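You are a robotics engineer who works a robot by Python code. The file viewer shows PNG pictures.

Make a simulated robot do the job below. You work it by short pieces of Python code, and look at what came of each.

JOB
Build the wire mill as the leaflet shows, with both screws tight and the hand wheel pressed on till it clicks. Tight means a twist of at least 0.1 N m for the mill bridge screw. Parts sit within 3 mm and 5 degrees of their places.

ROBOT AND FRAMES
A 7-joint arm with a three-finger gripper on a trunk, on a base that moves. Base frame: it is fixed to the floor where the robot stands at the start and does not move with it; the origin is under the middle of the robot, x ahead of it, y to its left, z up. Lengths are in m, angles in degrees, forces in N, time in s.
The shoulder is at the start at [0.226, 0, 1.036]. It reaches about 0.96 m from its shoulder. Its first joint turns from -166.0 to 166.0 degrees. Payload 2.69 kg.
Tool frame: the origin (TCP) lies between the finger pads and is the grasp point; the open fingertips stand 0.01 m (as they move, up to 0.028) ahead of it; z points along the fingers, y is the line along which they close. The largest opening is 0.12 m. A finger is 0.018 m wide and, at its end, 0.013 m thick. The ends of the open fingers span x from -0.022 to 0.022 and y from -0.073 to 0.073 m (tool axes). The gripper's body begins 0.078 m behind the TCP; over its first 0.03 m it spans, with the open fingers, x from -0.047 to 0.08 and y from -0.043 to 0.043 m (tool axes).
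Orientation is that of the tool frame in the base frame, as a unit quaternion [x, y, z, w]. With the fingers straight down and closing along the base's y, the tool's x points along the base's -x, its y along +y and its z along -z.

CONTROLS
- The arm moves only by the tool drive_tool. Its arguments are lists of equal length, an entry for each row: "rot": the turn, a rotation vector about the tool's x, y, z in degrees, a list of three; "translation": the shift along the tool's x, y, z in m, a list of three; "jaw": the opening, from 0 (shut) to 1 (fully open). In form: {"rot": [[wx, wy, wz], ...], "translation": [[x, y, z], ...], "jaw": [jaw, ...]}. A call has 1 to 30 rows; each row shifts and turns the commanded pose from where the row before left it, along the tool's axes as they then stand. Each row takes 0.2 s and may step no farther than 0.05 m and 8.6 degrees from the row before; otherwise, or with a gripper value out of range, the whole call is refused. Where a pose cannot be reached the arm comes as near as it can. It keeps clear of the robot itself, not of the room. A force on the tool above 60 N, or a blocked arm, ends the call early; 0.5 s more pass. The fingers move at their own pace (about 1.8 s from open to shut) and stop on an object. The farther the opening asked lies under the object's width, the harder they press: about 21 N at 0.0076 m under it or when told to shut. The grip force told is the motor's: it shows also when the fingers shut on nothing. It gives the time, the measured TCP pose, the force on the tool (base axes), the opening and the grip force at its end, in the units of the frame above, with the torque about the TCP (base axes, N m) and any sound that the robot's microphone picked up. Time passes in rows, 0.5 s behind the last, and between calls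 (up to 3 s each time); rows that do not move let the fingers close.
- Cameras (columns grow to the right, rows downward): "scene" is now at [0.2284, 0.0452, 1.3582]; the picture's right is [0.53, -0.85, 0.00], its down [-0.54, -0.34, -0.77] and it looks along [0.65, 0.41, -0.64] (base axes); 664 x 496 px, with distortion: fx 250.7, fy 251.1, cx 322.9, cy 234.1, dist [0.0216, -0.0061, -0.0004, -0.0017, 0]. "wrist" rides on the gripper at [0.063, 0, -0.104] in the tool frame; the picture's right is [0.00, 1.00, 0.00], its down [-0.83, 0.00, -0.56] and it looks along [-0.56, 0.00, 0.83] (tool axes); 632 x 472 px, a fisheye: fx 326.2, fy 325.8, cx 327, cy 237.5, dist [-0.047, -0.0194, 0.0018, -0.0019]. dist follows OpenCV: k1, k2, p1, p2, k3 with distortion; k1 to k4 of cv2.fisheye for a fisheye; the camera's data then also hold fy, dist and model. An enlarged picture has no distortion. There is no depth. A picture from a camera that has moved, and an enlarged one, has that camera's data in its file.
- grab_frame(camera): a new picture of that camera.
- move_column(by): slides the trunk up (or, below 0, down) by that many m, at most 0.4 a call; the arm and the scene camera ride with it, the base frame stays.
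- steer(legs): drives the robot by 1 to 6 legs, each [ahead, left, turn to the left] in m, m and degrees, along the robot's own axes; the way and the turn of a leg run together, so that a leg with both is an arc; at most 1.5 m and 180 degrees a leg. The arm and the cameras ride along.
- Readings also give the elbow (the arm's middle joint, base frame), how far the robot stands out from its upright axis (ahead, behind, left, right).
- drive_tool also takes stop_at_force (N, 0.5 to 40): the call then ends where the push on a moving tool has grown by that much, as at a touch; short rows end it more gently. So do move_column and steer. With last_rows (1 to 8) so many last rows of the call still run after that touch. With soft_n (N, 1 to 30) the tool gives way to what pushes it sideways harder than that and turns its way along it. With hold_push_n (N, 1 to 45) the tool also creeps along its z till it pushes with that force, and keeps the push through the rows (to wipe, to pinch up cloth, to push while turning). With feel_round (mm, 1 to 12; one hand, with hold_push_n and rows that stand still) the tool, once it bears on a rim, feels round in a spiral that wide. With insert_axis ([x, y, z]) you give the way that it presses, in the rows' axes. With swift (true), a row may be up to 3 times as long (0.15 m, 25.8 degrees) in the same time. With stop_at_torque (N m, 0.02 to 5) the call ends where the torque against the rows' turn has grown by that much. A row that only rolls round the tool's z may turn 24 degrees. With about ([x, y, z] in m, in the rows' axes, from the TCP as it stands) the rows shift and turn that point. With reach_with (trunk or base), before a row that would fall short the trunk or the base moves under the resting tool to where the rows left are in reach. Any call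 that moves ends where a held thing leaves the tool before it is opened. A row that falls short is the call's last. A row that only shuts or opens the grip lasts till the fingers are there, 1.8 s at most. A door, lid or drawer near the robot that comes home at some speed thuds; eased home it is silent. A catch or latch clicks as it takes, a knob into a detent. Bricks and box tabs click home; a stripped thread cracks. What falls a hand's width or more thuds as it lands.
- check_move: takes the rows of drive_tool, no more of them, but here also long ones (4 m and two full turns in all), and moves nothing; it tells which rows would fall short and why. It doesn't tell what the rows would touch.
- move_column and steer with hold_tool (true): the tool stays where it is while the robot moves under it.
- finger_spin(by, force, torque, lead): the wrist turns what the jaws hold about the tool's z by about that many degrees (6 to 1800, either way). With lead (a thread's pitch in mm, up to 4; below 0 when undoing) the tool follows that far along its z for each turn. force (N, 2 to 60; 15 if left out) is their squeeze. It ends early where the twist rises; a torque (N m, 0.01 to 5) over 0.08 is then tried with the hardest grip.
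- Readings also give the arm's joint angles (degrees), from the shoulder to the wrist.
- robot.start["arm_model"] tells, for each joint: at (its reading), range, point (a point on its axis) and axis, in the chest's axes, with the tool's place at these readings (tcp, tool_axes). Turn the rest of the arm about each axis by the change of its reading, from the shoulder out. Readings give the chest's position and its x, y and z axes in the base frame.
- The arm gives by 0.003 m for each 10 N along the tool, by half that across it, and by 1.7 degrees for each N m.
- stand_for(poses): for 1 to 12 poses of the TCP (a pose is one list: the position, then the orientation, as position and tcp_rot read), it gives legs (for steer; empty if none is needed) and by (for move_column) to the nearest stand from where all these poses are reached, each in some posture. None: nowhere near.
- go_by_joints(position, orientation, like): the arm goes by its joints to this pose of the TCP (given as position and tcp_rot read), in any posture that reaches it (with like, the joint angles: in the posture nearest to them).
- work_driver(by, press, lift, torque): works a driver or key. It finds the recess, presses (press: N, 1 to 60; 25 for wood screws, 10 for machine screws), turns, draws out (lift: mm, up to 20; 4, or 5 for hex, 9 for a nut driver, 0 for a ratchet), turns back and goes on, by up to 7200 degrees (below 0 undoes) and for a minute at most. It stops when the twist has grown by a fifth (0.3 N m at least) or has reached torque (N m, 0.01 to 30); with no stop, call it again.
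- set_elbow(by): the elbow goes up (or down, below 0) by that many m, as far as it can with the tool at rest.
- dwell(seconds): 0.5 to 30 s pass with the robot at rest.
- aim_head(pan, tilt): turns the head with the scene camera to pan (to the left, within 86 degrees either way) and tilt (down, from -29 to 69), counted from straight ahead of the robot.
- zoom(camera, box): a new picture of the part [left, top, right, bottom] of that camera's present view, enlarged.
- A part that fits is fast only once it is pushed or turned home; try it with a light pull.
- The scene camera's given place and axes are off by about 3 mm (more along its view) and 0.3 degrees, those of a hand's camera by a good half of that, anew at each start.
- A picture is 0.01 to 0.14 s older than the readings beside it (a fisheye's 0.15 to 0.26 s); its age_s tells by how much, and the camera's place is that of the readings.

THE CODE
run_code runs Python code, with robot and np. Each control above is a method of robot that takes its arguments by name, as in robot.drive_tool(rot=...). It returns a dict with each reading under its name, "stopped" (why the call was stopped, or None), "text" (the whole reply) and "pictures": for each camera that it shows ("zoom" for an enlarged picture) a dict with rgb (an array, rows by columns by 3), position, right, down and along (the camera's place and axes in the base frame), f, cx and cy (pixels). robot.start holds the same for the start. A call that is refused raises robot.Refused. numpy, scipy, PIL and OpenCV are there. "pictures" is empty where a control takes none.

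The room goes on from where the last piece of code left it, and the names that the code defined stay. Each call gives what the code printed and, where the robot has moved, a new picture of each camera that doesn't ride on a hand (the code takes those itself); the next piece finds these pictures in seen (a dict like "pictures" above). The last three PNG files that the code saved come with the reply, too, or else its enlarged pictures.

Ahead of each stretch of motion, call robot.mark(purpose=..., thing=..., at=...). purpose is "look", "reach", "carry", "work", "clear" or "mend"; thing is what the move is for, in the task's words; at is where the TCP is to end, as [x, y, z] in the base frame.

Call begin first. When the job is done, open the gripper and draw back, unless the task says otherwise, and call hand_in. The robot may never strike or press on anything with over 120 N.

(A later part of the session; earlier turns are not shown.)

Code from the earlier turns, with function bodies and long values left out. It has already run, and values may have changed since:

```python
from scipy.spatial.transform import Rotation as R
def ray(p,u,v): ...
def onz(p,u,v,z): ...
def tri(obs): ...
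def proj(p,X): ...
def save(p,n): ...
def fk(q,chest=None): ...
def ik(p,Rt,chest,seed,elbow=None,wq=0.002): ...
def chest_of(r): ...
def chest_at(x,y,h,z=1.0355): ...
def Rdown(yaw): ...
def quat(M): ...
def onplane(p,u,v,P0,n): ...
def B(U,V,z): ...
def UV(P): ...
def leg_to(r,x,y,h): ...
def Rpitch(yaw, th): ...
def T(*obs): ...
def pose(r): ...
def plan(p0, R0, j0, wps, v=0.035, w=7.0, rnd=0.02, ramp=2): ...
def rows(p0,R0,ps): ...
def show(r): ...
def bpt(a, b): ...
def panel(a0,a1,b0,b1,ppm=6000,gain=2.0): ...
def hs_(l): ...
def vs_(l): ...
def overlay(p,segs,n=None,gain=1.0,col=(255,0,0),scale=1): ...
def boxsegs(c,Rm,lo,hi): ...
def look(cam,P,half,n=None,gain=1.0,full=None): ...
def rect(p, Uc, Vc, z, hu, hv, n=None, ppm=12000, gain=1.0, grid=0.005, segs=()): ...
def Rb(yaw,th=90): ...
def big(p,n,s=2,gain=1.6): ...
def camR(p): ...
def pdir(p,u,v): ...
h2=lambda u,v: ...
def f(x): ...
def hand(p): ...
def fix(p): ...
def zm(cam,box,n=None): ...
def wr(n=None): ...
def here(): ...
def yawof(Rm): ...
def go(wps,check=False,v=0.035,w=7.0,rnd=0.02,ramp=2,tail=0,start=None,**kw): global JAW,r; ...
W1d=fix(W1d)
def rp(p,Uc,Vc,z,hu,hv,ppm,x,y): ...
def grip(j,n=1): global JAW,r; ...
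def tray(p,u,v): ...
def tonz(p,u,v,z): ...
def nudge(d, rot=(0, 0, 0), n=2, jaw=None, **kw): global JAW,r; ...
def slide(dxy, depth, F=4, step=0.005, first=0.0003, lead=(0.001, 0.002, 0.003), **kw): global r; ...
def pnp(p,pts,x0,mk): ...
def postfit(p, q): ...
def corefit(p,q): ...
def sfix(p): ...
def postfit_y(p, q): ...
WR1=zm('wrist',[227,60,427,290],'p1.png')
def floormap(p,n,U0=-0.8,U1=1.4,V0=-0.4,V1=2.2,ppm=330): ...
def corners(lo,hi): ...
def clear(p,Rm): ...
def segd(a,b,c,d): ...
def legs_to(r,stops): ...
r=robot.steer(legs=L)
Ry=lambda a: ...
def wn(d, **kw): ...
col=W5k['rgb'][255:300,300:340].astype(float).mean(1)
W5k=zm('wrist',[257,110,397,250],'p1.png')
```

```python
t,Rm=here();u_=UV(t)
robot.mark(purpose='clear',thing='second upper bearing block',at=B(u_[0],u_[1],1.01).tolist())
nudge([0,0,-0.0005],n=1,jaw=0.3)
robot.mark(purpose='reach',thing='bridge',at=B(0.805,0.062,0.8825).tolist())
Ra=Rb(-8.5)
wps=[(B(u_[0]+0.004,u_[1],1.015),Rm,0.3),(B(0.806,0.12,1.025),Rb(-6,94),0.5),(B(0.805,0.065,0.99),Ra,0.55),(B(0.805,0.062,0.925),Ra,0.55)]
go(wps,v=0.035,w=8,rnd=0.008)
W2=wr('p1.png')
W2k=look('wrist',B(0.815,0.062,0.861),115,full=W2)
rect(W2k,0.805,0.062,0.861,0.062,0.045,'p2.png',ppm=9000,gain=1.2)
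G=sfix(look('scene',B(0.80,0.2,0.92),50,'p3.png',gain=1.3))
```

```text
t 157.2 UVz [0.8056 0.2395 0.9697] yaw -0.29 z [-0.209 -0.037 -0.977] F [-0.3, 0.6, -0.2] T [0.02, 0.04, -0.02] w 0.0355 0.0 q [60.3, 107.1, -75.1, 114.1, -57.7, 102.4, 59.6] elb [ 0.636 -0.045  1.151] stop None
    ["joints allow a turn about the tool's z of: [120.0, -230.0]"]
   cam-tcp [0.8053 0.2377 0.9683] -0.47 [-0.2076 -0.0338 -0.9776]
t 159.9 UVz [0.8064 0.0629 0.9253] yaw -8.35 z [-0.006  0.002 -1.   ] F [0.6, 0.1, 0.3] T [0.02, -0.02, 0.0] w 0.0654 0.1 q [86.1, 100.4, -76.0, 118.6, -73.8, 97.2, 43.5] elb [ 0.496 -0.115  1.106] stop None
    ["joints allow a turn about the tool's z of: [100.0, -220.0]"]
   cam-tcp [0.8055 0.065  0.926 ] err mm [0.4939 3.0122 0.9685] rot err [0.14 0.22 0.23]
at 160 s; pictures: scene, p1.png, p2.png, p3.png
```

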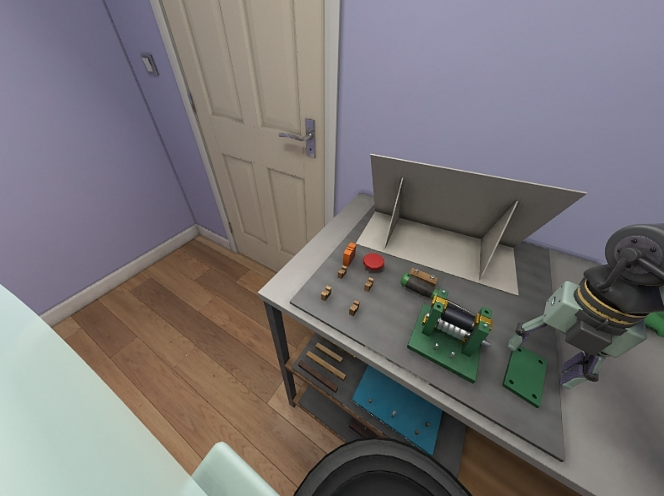

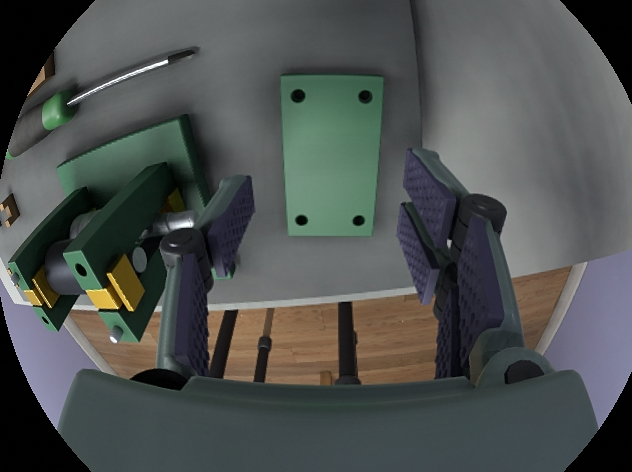

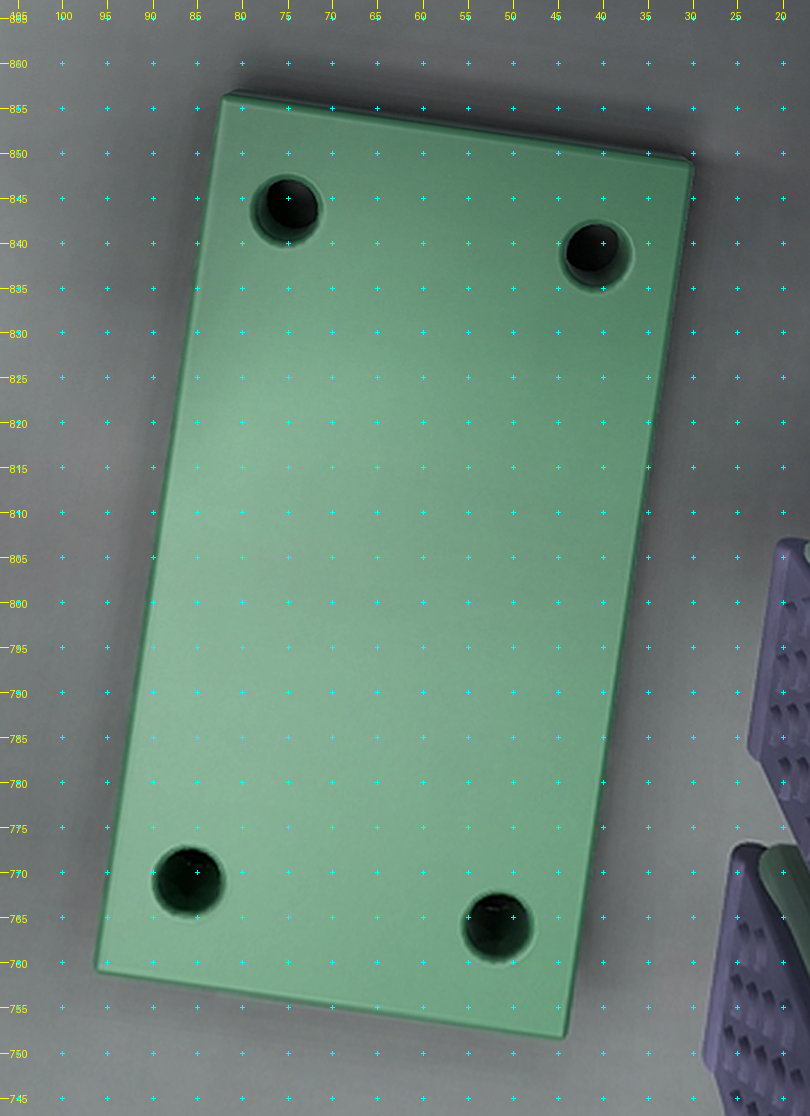

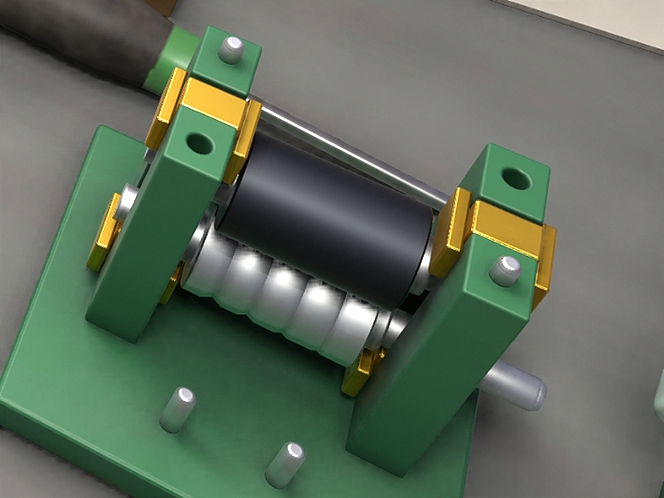

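```python
Ra=Rb(-8.35)
go([(B(0.8036,0.0633,0.905),Ra,0.53),(B(0.8036,0.0633,0.8795),Ra,0.53)],v=0.008,rnd=0.003,ramp=1,stop_at_force=3)
if r['stopped']: nudge([0,0,-0.0004],n=1)
grip(0.0)
WB0=zm('wrist',[207,50,447,290]);big(WB0,'p1.png',gain=1.0)
```

```text
t 162.2 UVz [0.8033 0.0613 0.8804] yaw -8.47 z [ 0.    -0.004 -1.   ] F [-0.1, -0.5, 1.1] T [0.01, 0.0, -0.01] w 0.063 0.0 q [87.0, 97.5, -81.1, 121.4, -79.1, 93.8, 44.1] elb [ 0.493 -0.118  1.088] stop None
    ["joints allow a turn about the tool's z of: [130.0, -210.0]"]
   cam-tcp [0.8033 0.0617 0.8792] err mm [-0.2781 -1.5622 -0.3208] rot err [-0.18 -0.06 -0.01]
t 163.3 UVz [0.8035 0.0614 0.8804] yaw -8.47 z [ 0.    -0.004 -1.   ] F [0.6, 0.2, -0.3] T [0.08, 0.14, -0.02] w 0.0541 21.1 q [87.0, 97.5, -81.1, 121.4, -79.1, 93.7, 44.1] elb [ 0.493 -0.118  1.088] stop None
    ['mean force: [0.11, 0.16, -0.01]', "joints allow a turn about the tool's z of: [130.0, -210.0]"]
at 163 s; pictures: scene, p1.png
```

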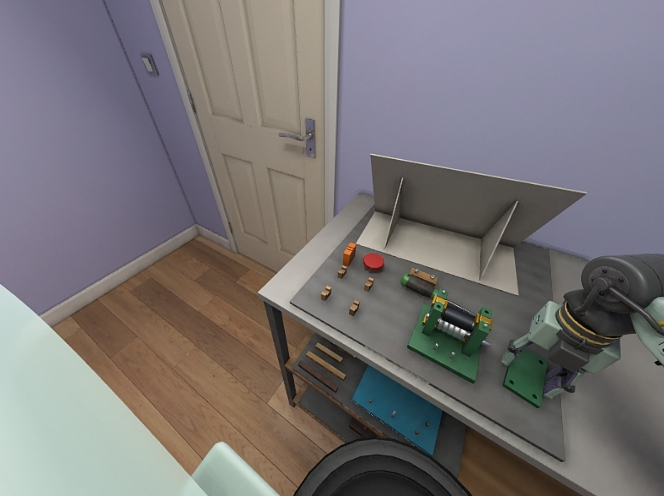

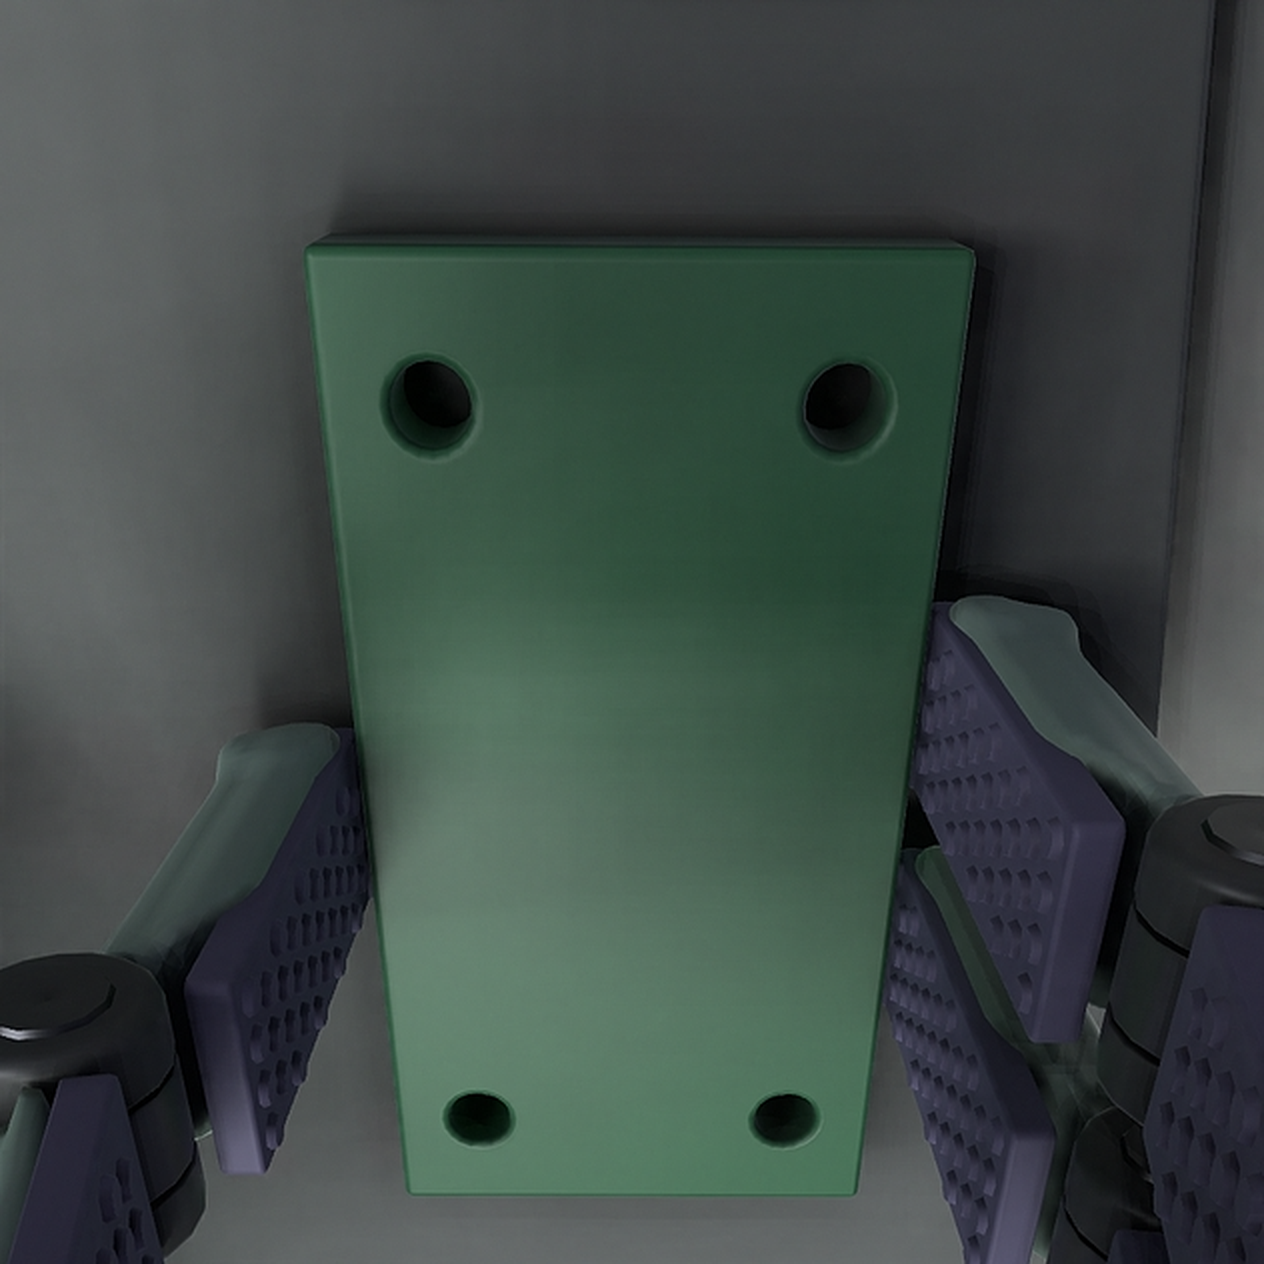

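```python
pts=[((0.038,-0.0175,0),h2(431,407)),((0.038,0.0175,0),h2(848,409)),((-0.038,-0.0175,0),h2(479,1119)),((-0.038,0.0175,0),h2(785,1120))]
Rxyz=lambda a:R.from_rotvec(np.radians(a)).as_matrix()
x,e=pnp(WB0,pts,[0,0,0.02,0,0,0],lambda x:(WB0['tcp']+WB0['Rt']@x[:3],WB0['Rt']@Rxyz(x[3:])));print(x,e);xb=x.copy()
t,Rm=here();u_=UV(t);Ra=Rb(89.55)
tp=B(0.7993,0.2023,0.998)-Ra@np.r_[x[:2],0]
robot.mark(purpose='carry',thing='bridge',at=(tp-[0,0,0.015]).tolist())
go([(B(u_[0],u_[1],0.93),Rm,0),(B(0.803,0.068,1.012),Rb(10),0),(B(0.80,0.17,1.02),Rb(75),0),(tp+[0,0,0.015],Ra,0),(tp,Ra,0)],v=0.022,w=6.5,rnd=0.008,ramp=3)
WB1=zm('wrist',[187,30,467,310]);big(WB1,'p1.png',gain=1.0)
G=sfix(look('scene',B(0.80,0.2,0.95),45));big(G,'p2.png',gain=1.3)
```

```text
[0.0013 0.     0.0204 0.4588 0.0692 0.1152] 0.14777121152626949
t 168.3 UVz [0.8015 0.2008 0.9994] yaw 89.67 z [-0.001 -0.002 -1.   ] F [0.0, 0.2, -3.2] T [0.01, 0.01, 0.03] w 0.0541 21.0 q [69.9, 105.6, -65.4, 120.6, -63.5, 102.1, -32.4] elb [ 0.585 -0.075  1.142] stop None
    ["joints allow a turn about the tool's z of: [60.0, -140.0]"]
   cam-tcp [0.8007 0.202  0.9983] err mm [1.47   0.9787 0.2753] rot err [-0.06  0.12  0.05]
at 168 s; pictures: scene, p1.png, p2.png
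```

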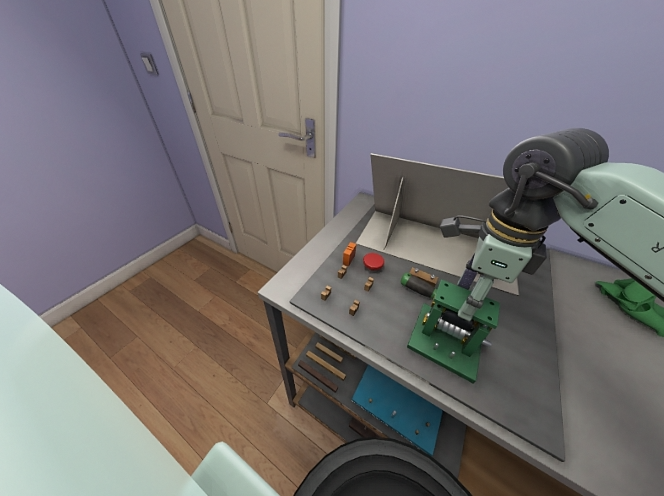

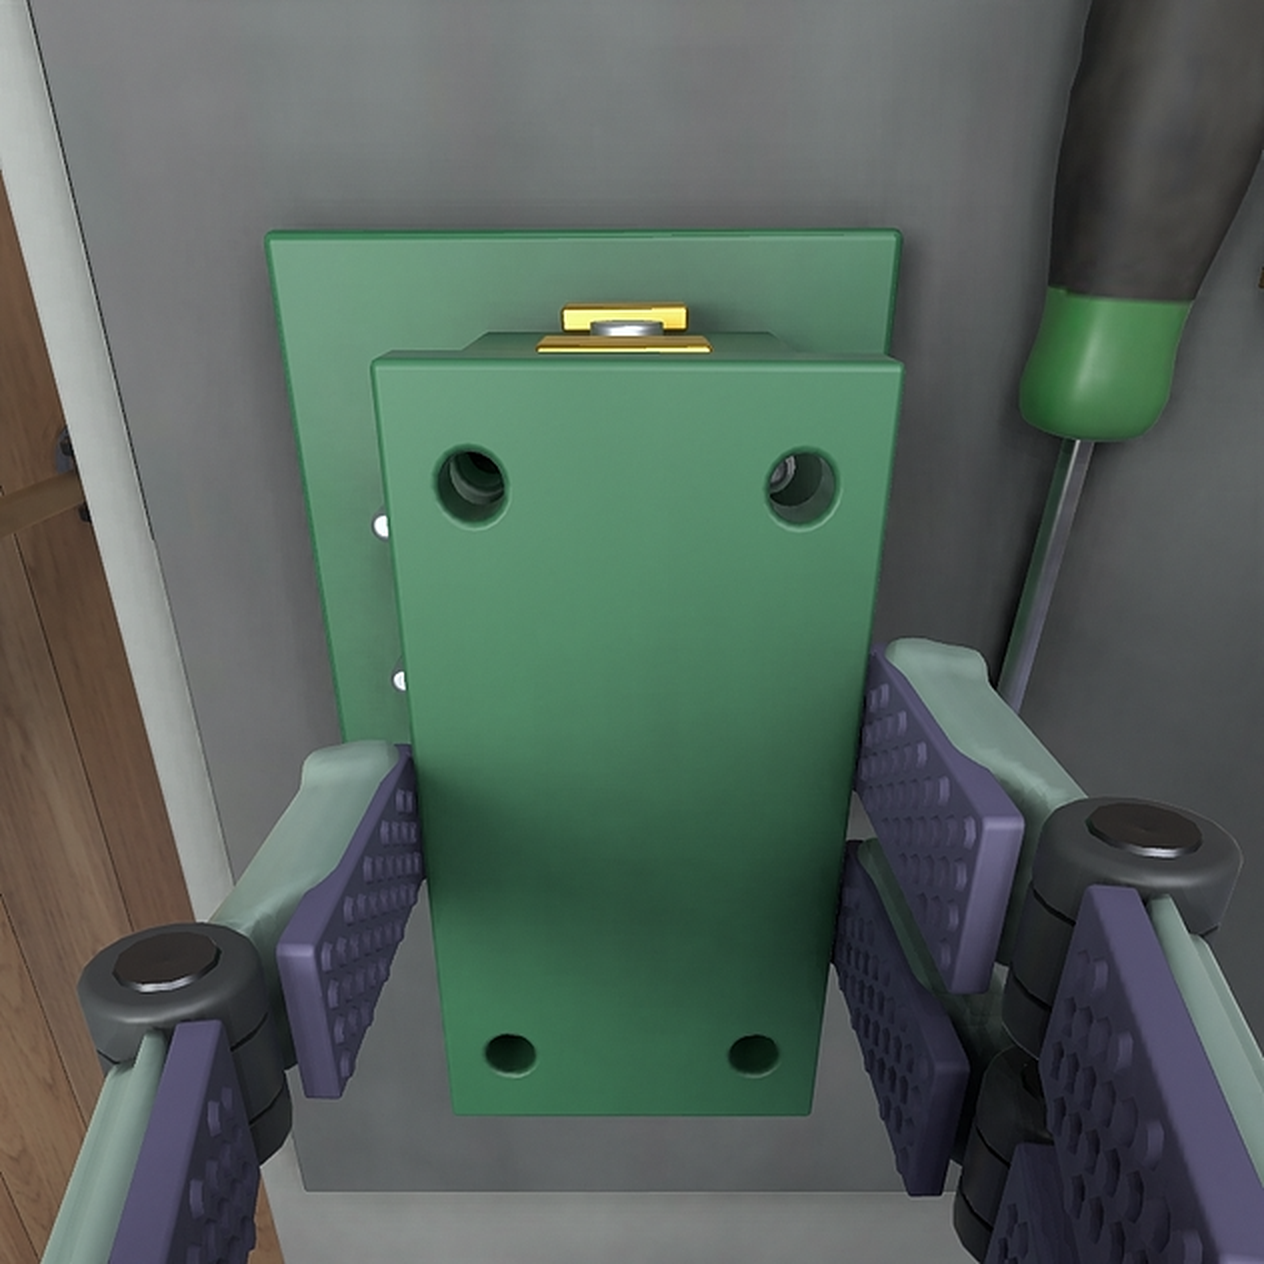

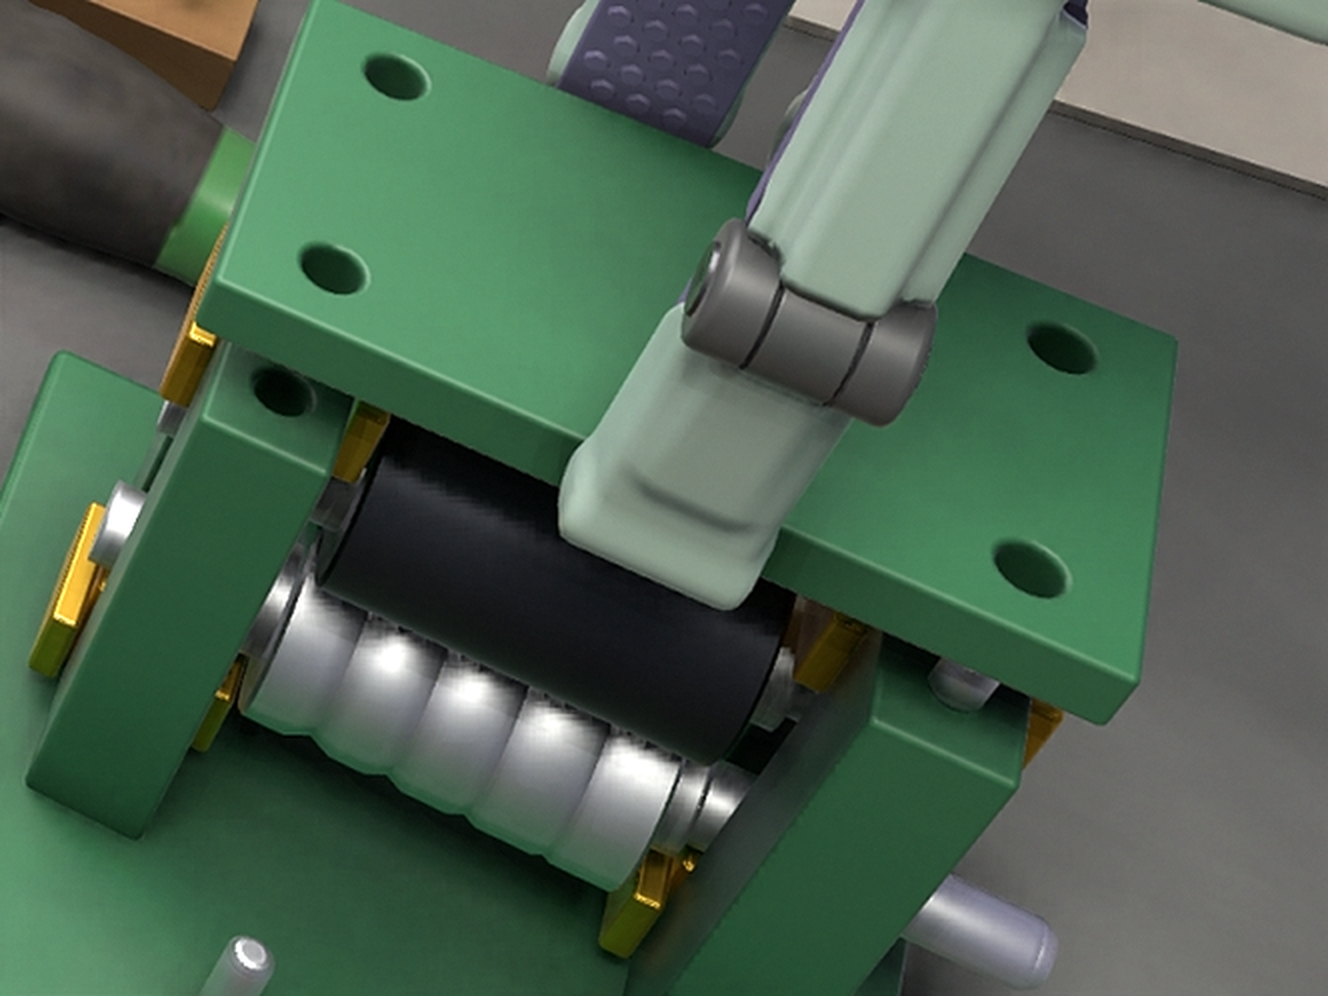

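```python
c=look('wrist',WB1['tcp']+WB1['Rt']@[0.039,0,0.02],62);big(c,'p1.png',gain=1.8)
zp=0.9983-0.9545
print('post base',[tonz(WB1,*h2(*q),zp+0.088)*1000 for q in ((488,332),(770,333))])
print('flange',[tonz(WB1,*h2(*q),zp+0.005)*1000 for q in ((538,349),(711,350))])
print('pin',tonz(WB1,*h2(778,472),zp-0.007)*1000)
print('plate',[tonz(WB1,*h2(*q),zp+0.088)*1000 for q in ((265,231),(903,231))])
print('plate ref',[tonz(WR1,*q,0.9464-0.9545+0.088)*1000 for q in ((0,0),(560,0))])
```

```text
post base [array([ 45.9516, -27.4892, 131.8   ]), array([ 46.1123,  24.9834, 131.8   ])]
flange [array([ 49.8543, -12.0741,  48.8   ]), array([49.8772,  8.9551, 48.8   ])]
pin [38.2313 16.7202 36.8   ]
plate [array([ 61.3522, -66.1884, 131.8   ]), array([ 62.0448,  47.4777, 131.8   ])]
plate ref [array([ 59.0568, -63.8493,  79.9   ]), array([59.7399, 48.0723, 79.9   ])]
at 168 s; pictures: p1.png
```

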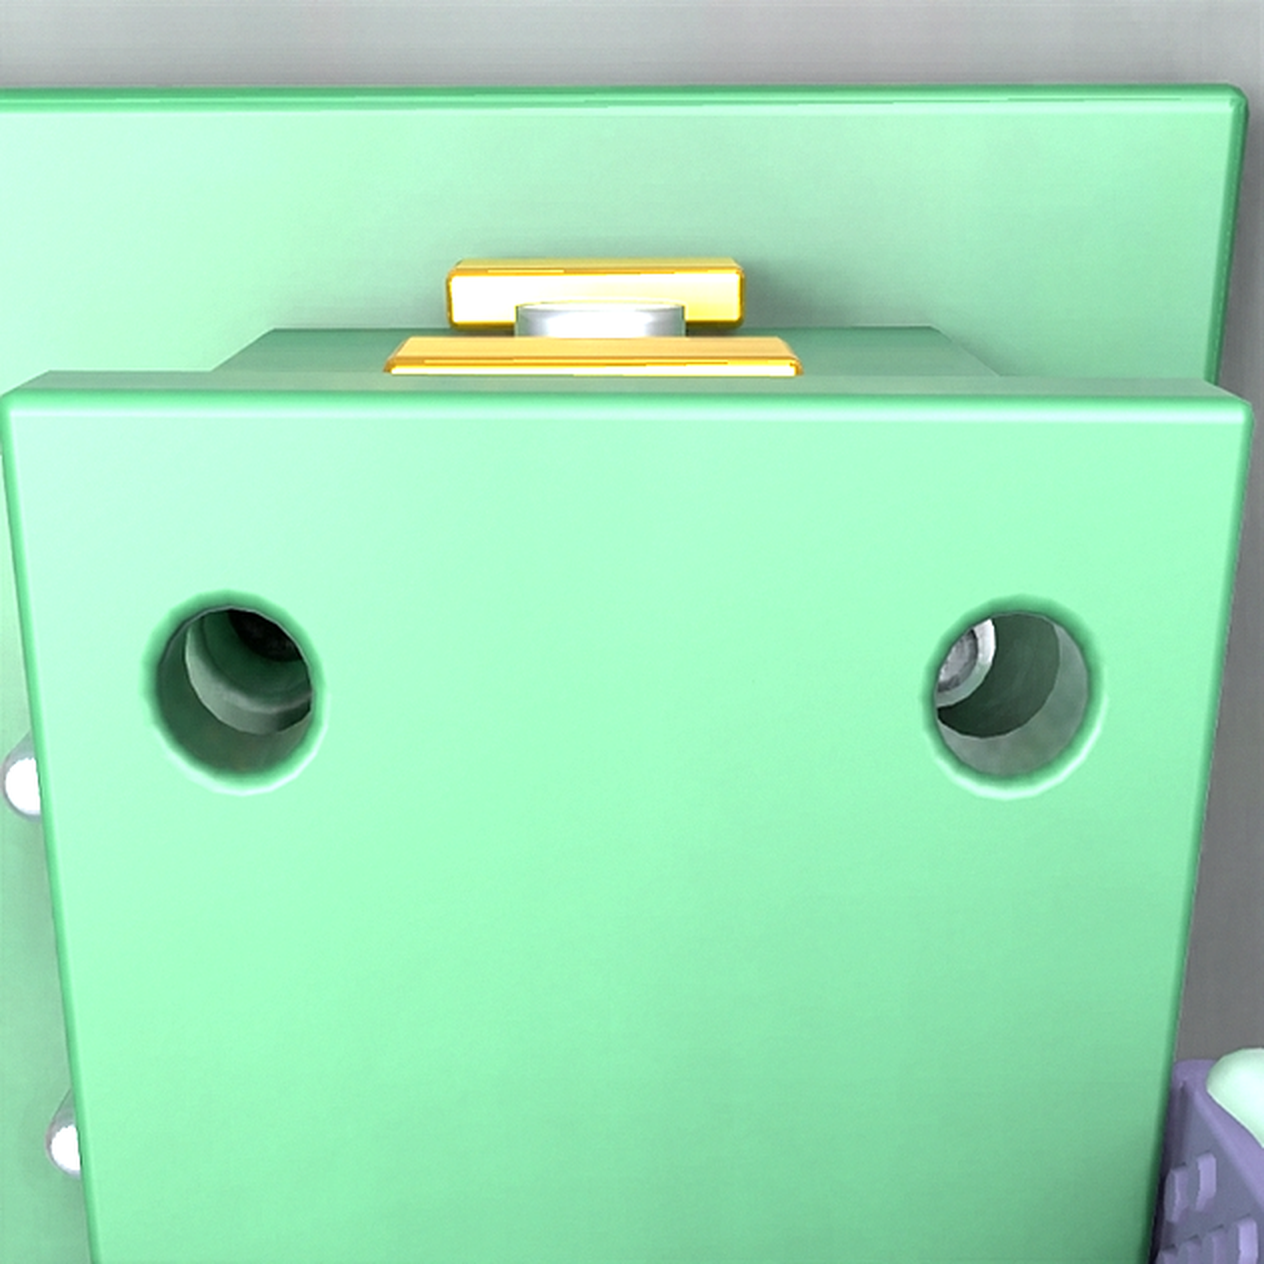

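```python
print('pin',tonz(c,*h2(943,652),zp-0.007)*1000,'hole',tonz(c,*h2(1013,697),0.0204)*1000)
nudge([-0.0012,-0.0011,0.006],rot=[0,0,-0.2],n=2,stop_at_force=5)
c=look('wrist',np.array(r['position'])+here()[1]@[0.039,0,0.02],62,'p1.png',gain=1.8)
```

```text
pin [38.483  16.0339 36.8   ] hole [39.3777 17.3833 20.4   ]
t 169.1 UVz [0.7983 0.1986 0.9929] yaw 89.58 z [ 0.    -0.003 -1.   ] F [-0.6, 0.6, -3.2] T [0.01, 0.0, 0.01] w 0.0541 20.7 q [70.3, 105.2, -65.9, 121.5, -64.0, 101.6, -32.0] elb [ 0.586 -0.079  1.141] stop None
    ["joints allow a turn about the tool's z of: [60.0, -140.0]"]
   cam-tcp [0.7977 0.2007 0.9922] 89.5 [-0.0022 -0.0018 -1.    ]
at 169 s; pictures: scene, p1.png
```

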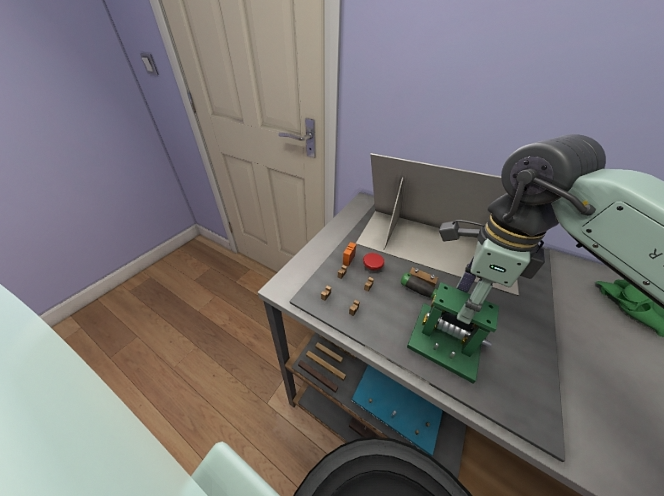

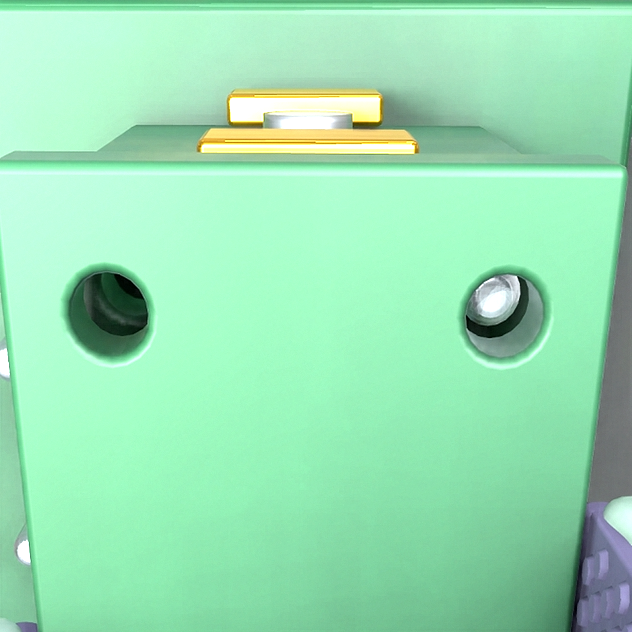

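```python
pn_=tonz(c,493,298,0.0307);hl=tonz(c,506,316,0.0204);print(pn_*1000,hl*1000)
d=pn_-hl
slide([np.clip(d[0],-.0005,.0005),np.clip(d[1],-.0005,.0005)],0.014,first=0.001,F=9,step=0.003,lead=(0.002,))
c=look('wrist',np.array(r['position'])+here()[1]@[0.039,0,0.02],62,'p1.png',gain=1.8)
G=sfix(look('scene',B(0.80,0.2,0.95),45));big(G,'p2.png',gain=1.3)
```

```text
[39.1717 17.5999 30.7   ] [39.4586 17.4831 20.4   ]
t 170.8 UVz [0.7997 0.2005 0.9857] yaw 89.42 z [ 0.003  0.    -1.   ] F [0.5, 0.2, -2.2] T [-0.05, -0.01, -0.01] w 0.0541 21.1 q [70.6, 104.6, -66.5, 122.3, -65.0, 100.9, -31.9] elb [ 0.583 -0.076  1.136] stop stopped in row 6: the force on the tool changed by as much as was asked; the commanded pose now lies on the row's line, as far along as the tool got
    ["joints allow a turn about the tool's z of: [70.0, -140.0]", "stopped in row 6: the force on the tool changed by as much as was asked; the commanded pose now lies on the row's line, as far along as the tool got"]
   cam-tcp [0.7983 0.1996 0.985 ] 89.44 [ 0.0032 -0.0007 -1.    ]
at 171 s; pictures: scene, p1.png, p2.png
```

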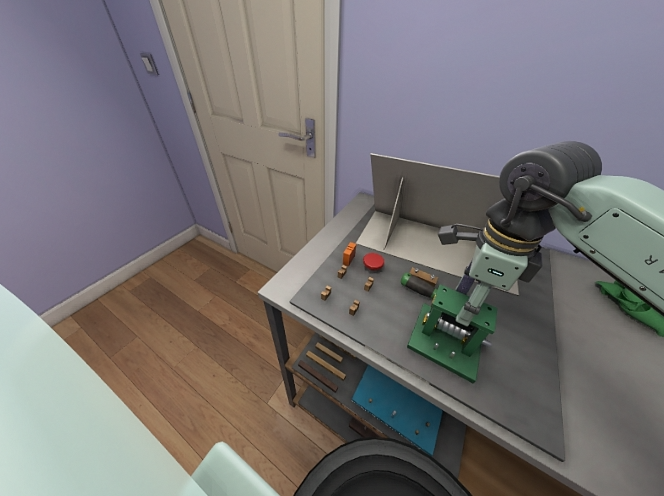

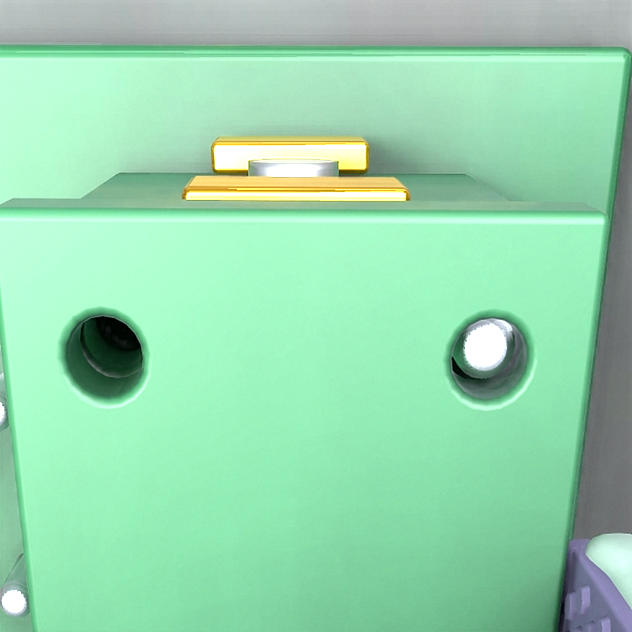

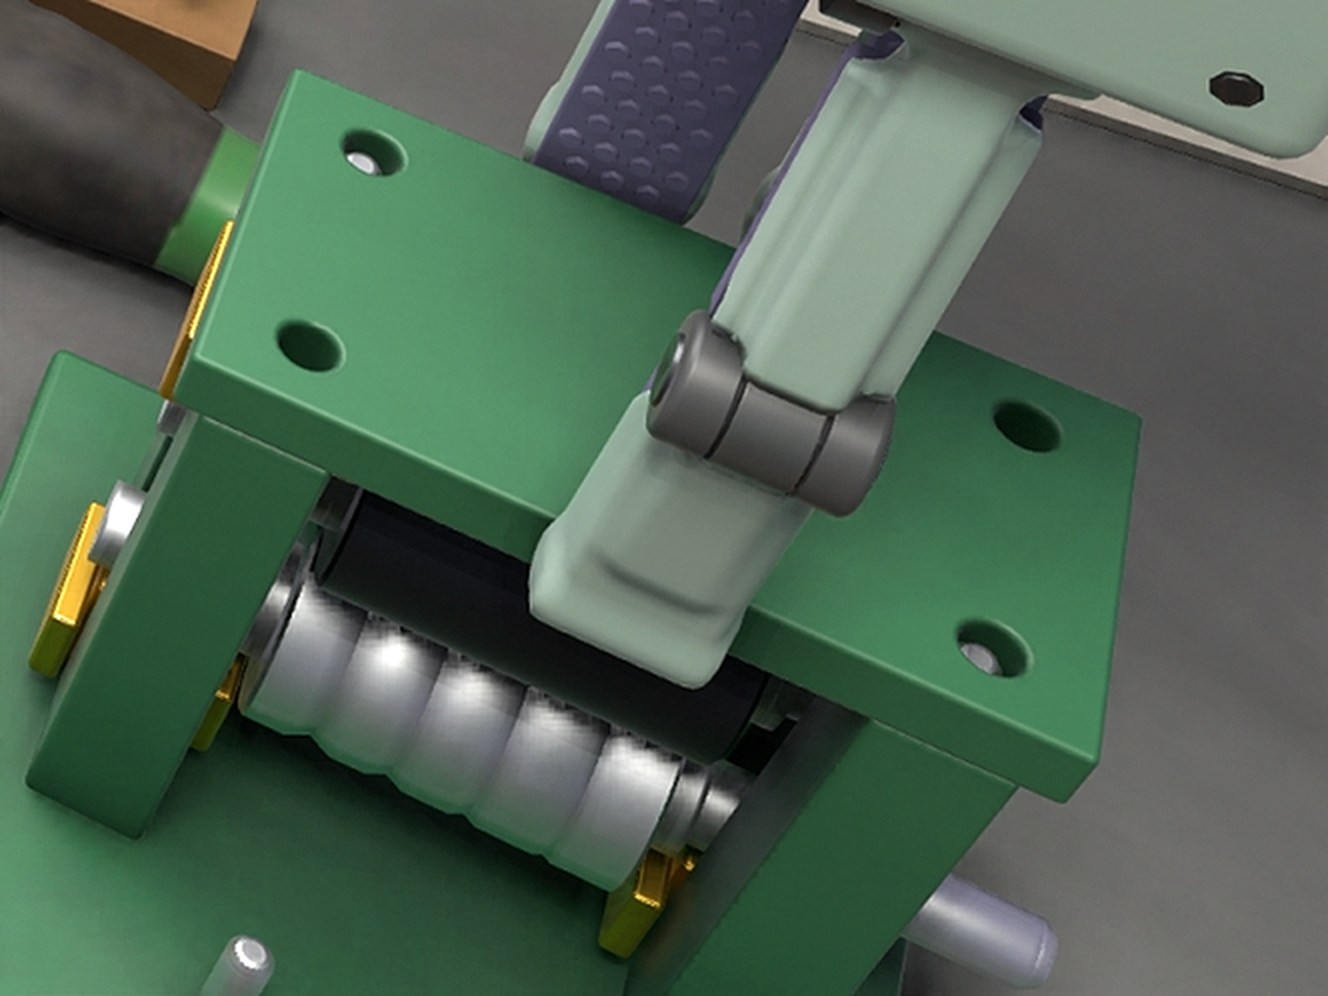

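```python
G=sfix(look('scene',B(0.92,0.28,0.875),30));big(G,'p1.png',gain=1.3);GS=G
WS=wr();a=look('wrist',B(0.92,0.28,0.875),55,full=WS);big(a,'p2.png',gain=1.3);WSa=a
big(W1d,'p3.png',s=2,gain=1.2)
```

```text
at 171 s; pictures: p1.png, p2.png, p3.png
```

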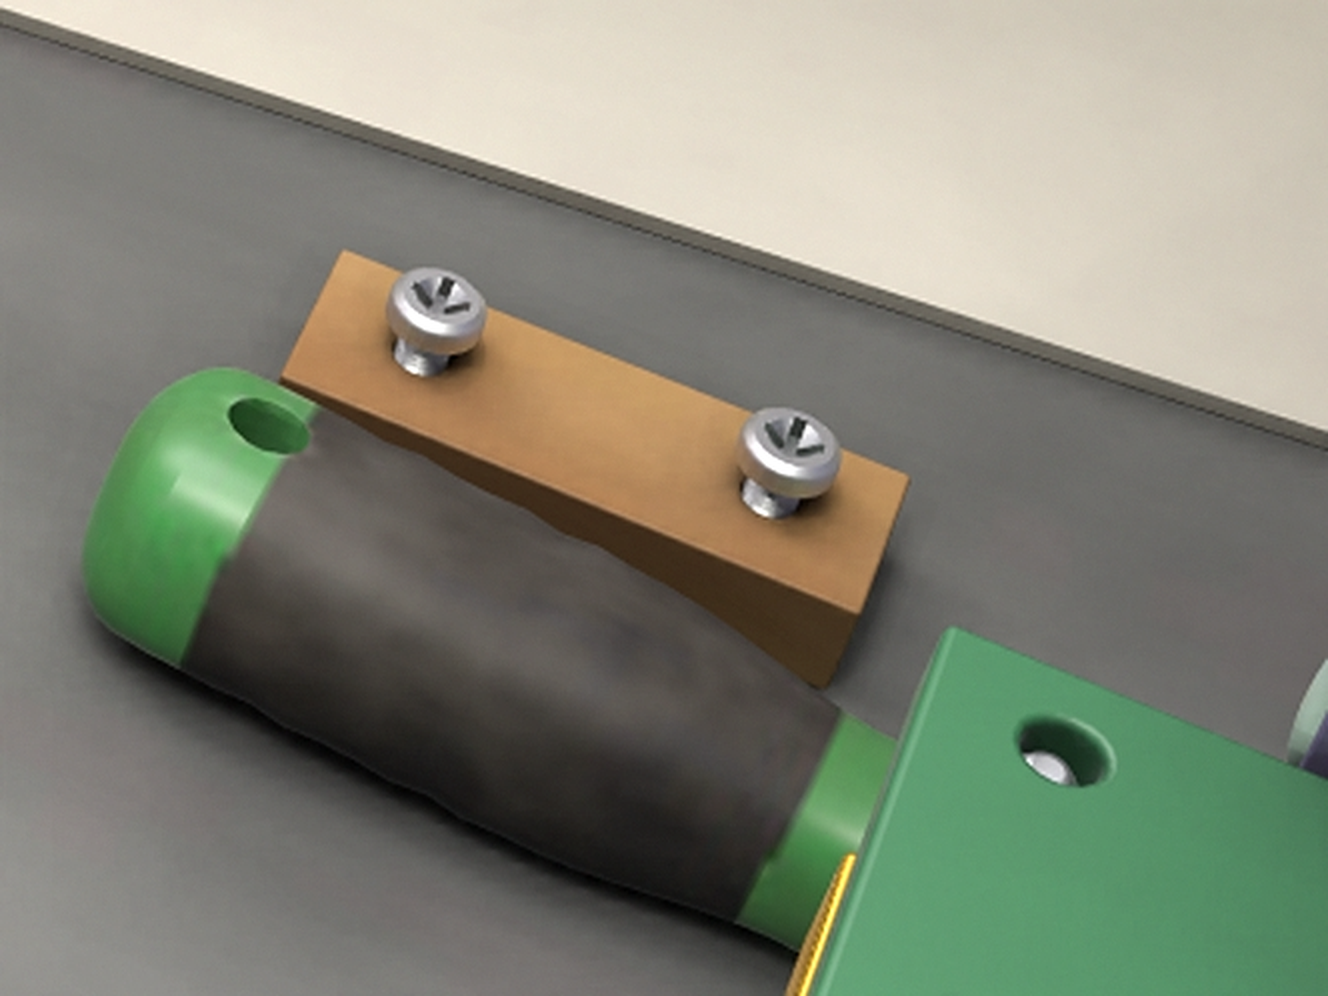

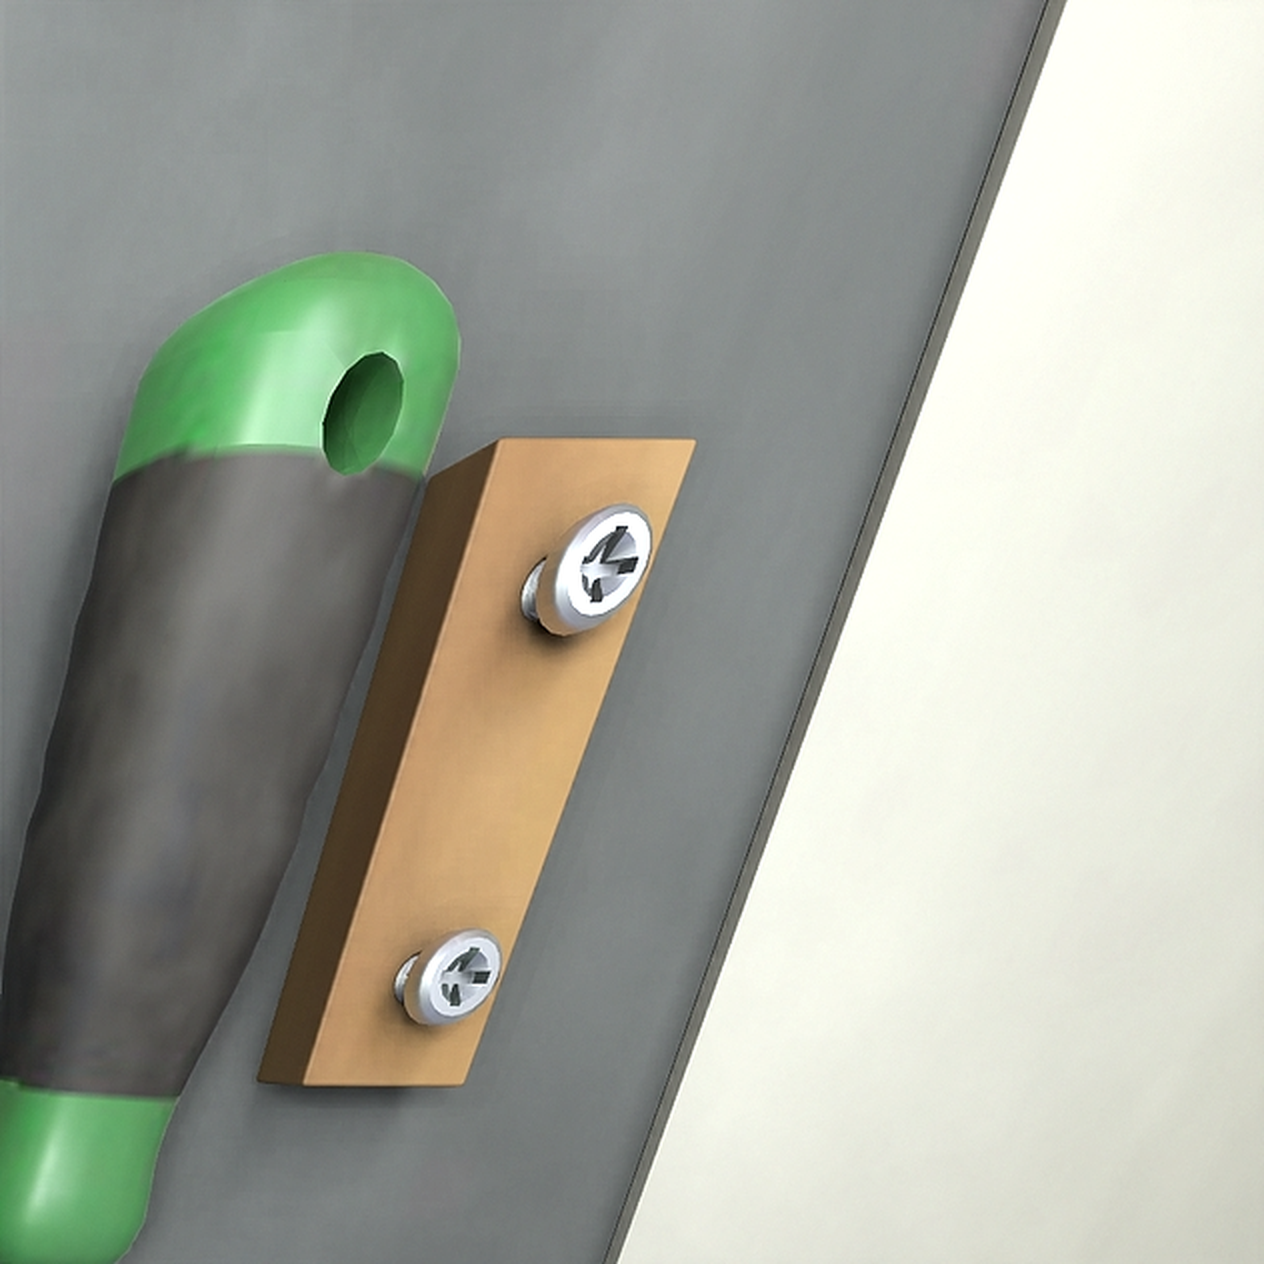

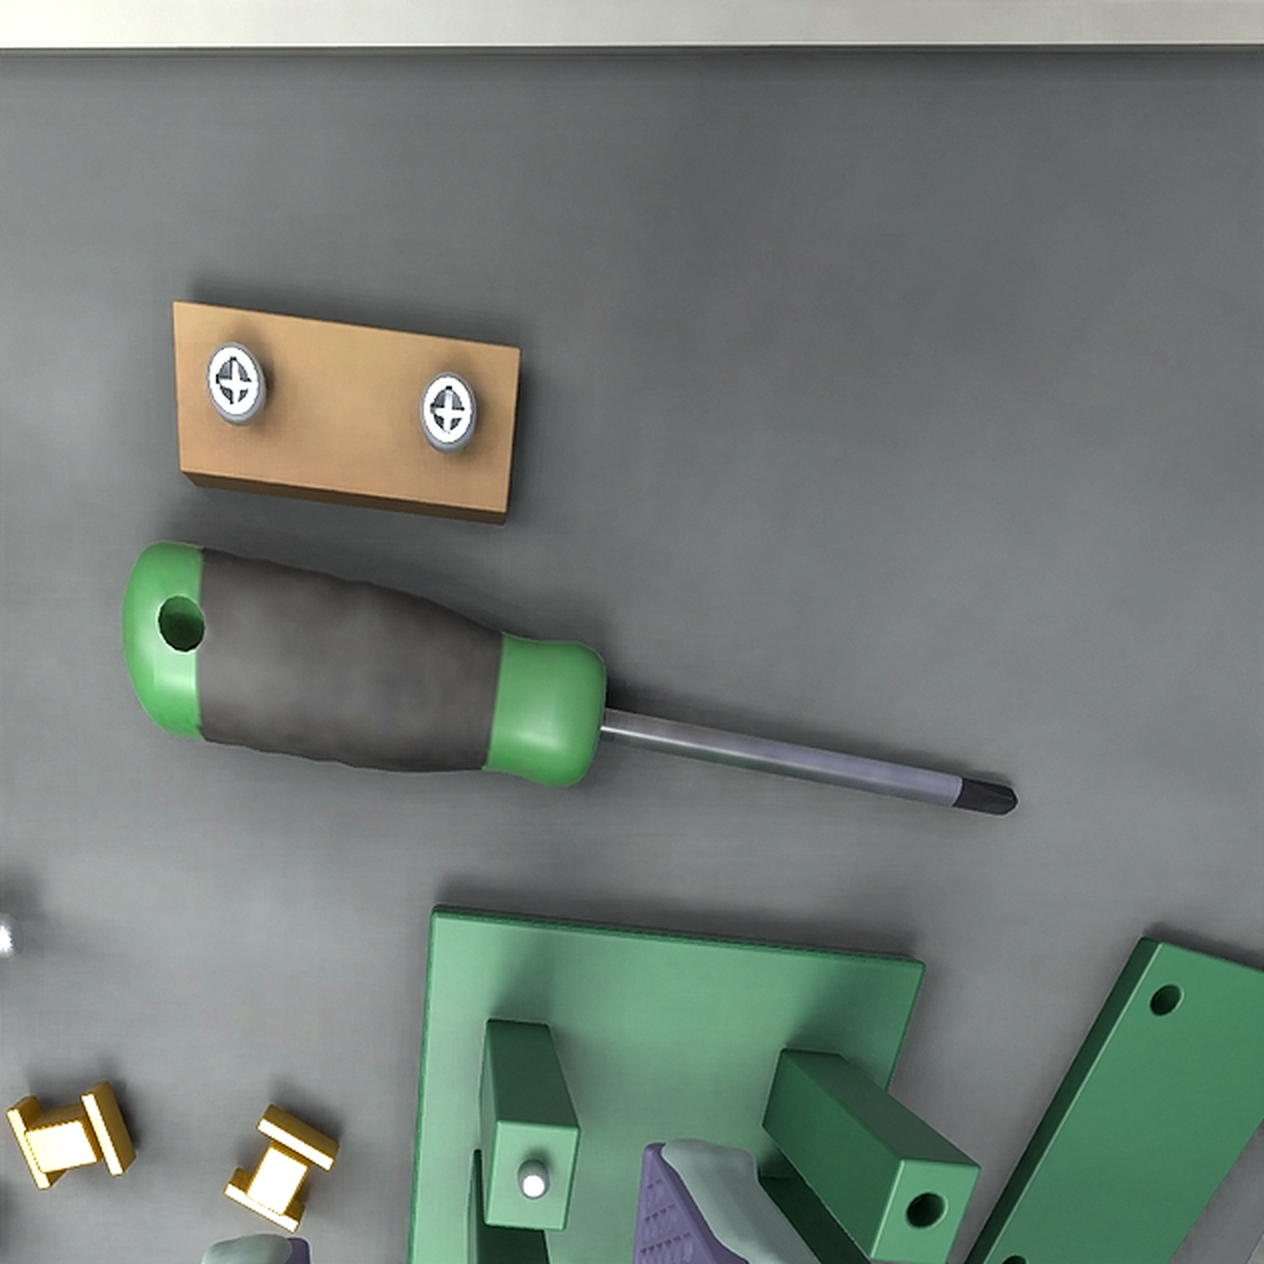

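```python
def T2(*obs): return T(*[(p,*h2(u,v)) for p,u,v in obs])
print('S1',T2((GS,441,295),(WSa,610,563),(W1d,234,381)),T2((WSa,610,563),(W1d,234,381)))
print('S2',T2((GS,793,436),(WSa,466,977),(W1d,448,411)),T2((WSa,466,977),(W1d,448,411)))
print('hold FL',T2((GS,343,250),(WSa,697,438),(W1d,173,301)))
print('hold NR',T2((GS,860,611),(WSa,303,1085),(W1d,506,514)))
print('hold NR bot',T2((GS,826,686),(WSa,257,1081),(W1d,503,524)))
print('hole',T2((GS,269,426),(WSa,363,413),(W1d,181,624)))
for nm,q,z in (('head',[(207,381),(267,385)],0.879),('head2',[(420,411),(478,413)],0.879),('handle',[(200,548),(200,740)],0.868),('handle mid',[(360,582),(350,767)],0.868),('neck',[(505,634),(488,770)],0.866),('ends',[(123,635),(1018,800)],0.862),('shaft',[(604,724),(960,792)],0.862)):
    X=np.array([UV(onz(W1d,*h2(*uv),z)) for uv in q]);print(nm,X[:,:2].round(4).tolist(),np.linalg.norm(X[0]-X[1]))
X=np.array([UV(onz(GS,*h2(*uv),0.879)) for uv in [(387,305),(487,322)]]);print(np.linalg.norm(X[0]-X[1]))
```

```text
S1 (array([0.9322, 0.3056, 0.8765]), [0.0012, 0.001, 0.0002]) (array([0.9321, 0.305 , 0.8764]), [0.0005, 0.0005])
S2 (array([0.9314, 0.266 , 0.8775]), [0.0011, 0.001, 0.0001]) (array([0.9315, 0.2654, 0.8772]), [0.0004, 0.0004])
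hold FL (array([0.944 , 0.3182, 0.8661]), [0.0011, 0.0011, 0.0002])
hold NR (array([0.9195, 0.2534, 0.8678]), [0.0009, 0.0009, 0.0001])
hold NR bot (array([0.9198, 0.2534, 0.8543]), [0.0008, 0.001, 0.0002])
hole (array([0.8955, 0.3158, 0.8834]), [0.0009, 0.001, 0.0002])
head [[0.9311, 0.3099], [0.9316, 0.299]] 0.010911730190358508
head2 [[0.9307, 0.2709], [0.9314, 0.2602]] 0.01072508530776726
handle [[0.9088, 0.3147], [0.8763, 0.3165]] 0.03253861530913101
handle mid [[0.9064, 0.2822], [0.8743, 0.2834]] 0.03211900932935088
neck [[0.9008, 0.2515], [0.8764, 0.2527]] 0.024378689697677734
ends [[0.8936, 0.3333], [0.8815, 0.1297]] 0.2039279351155752
shaft [[0.8873, 0.2276], [0.8819, 0.1436]] 0.08413425397521362
0.011016990327172313
at 171 s; pictures: none, as the robot has not moved
```

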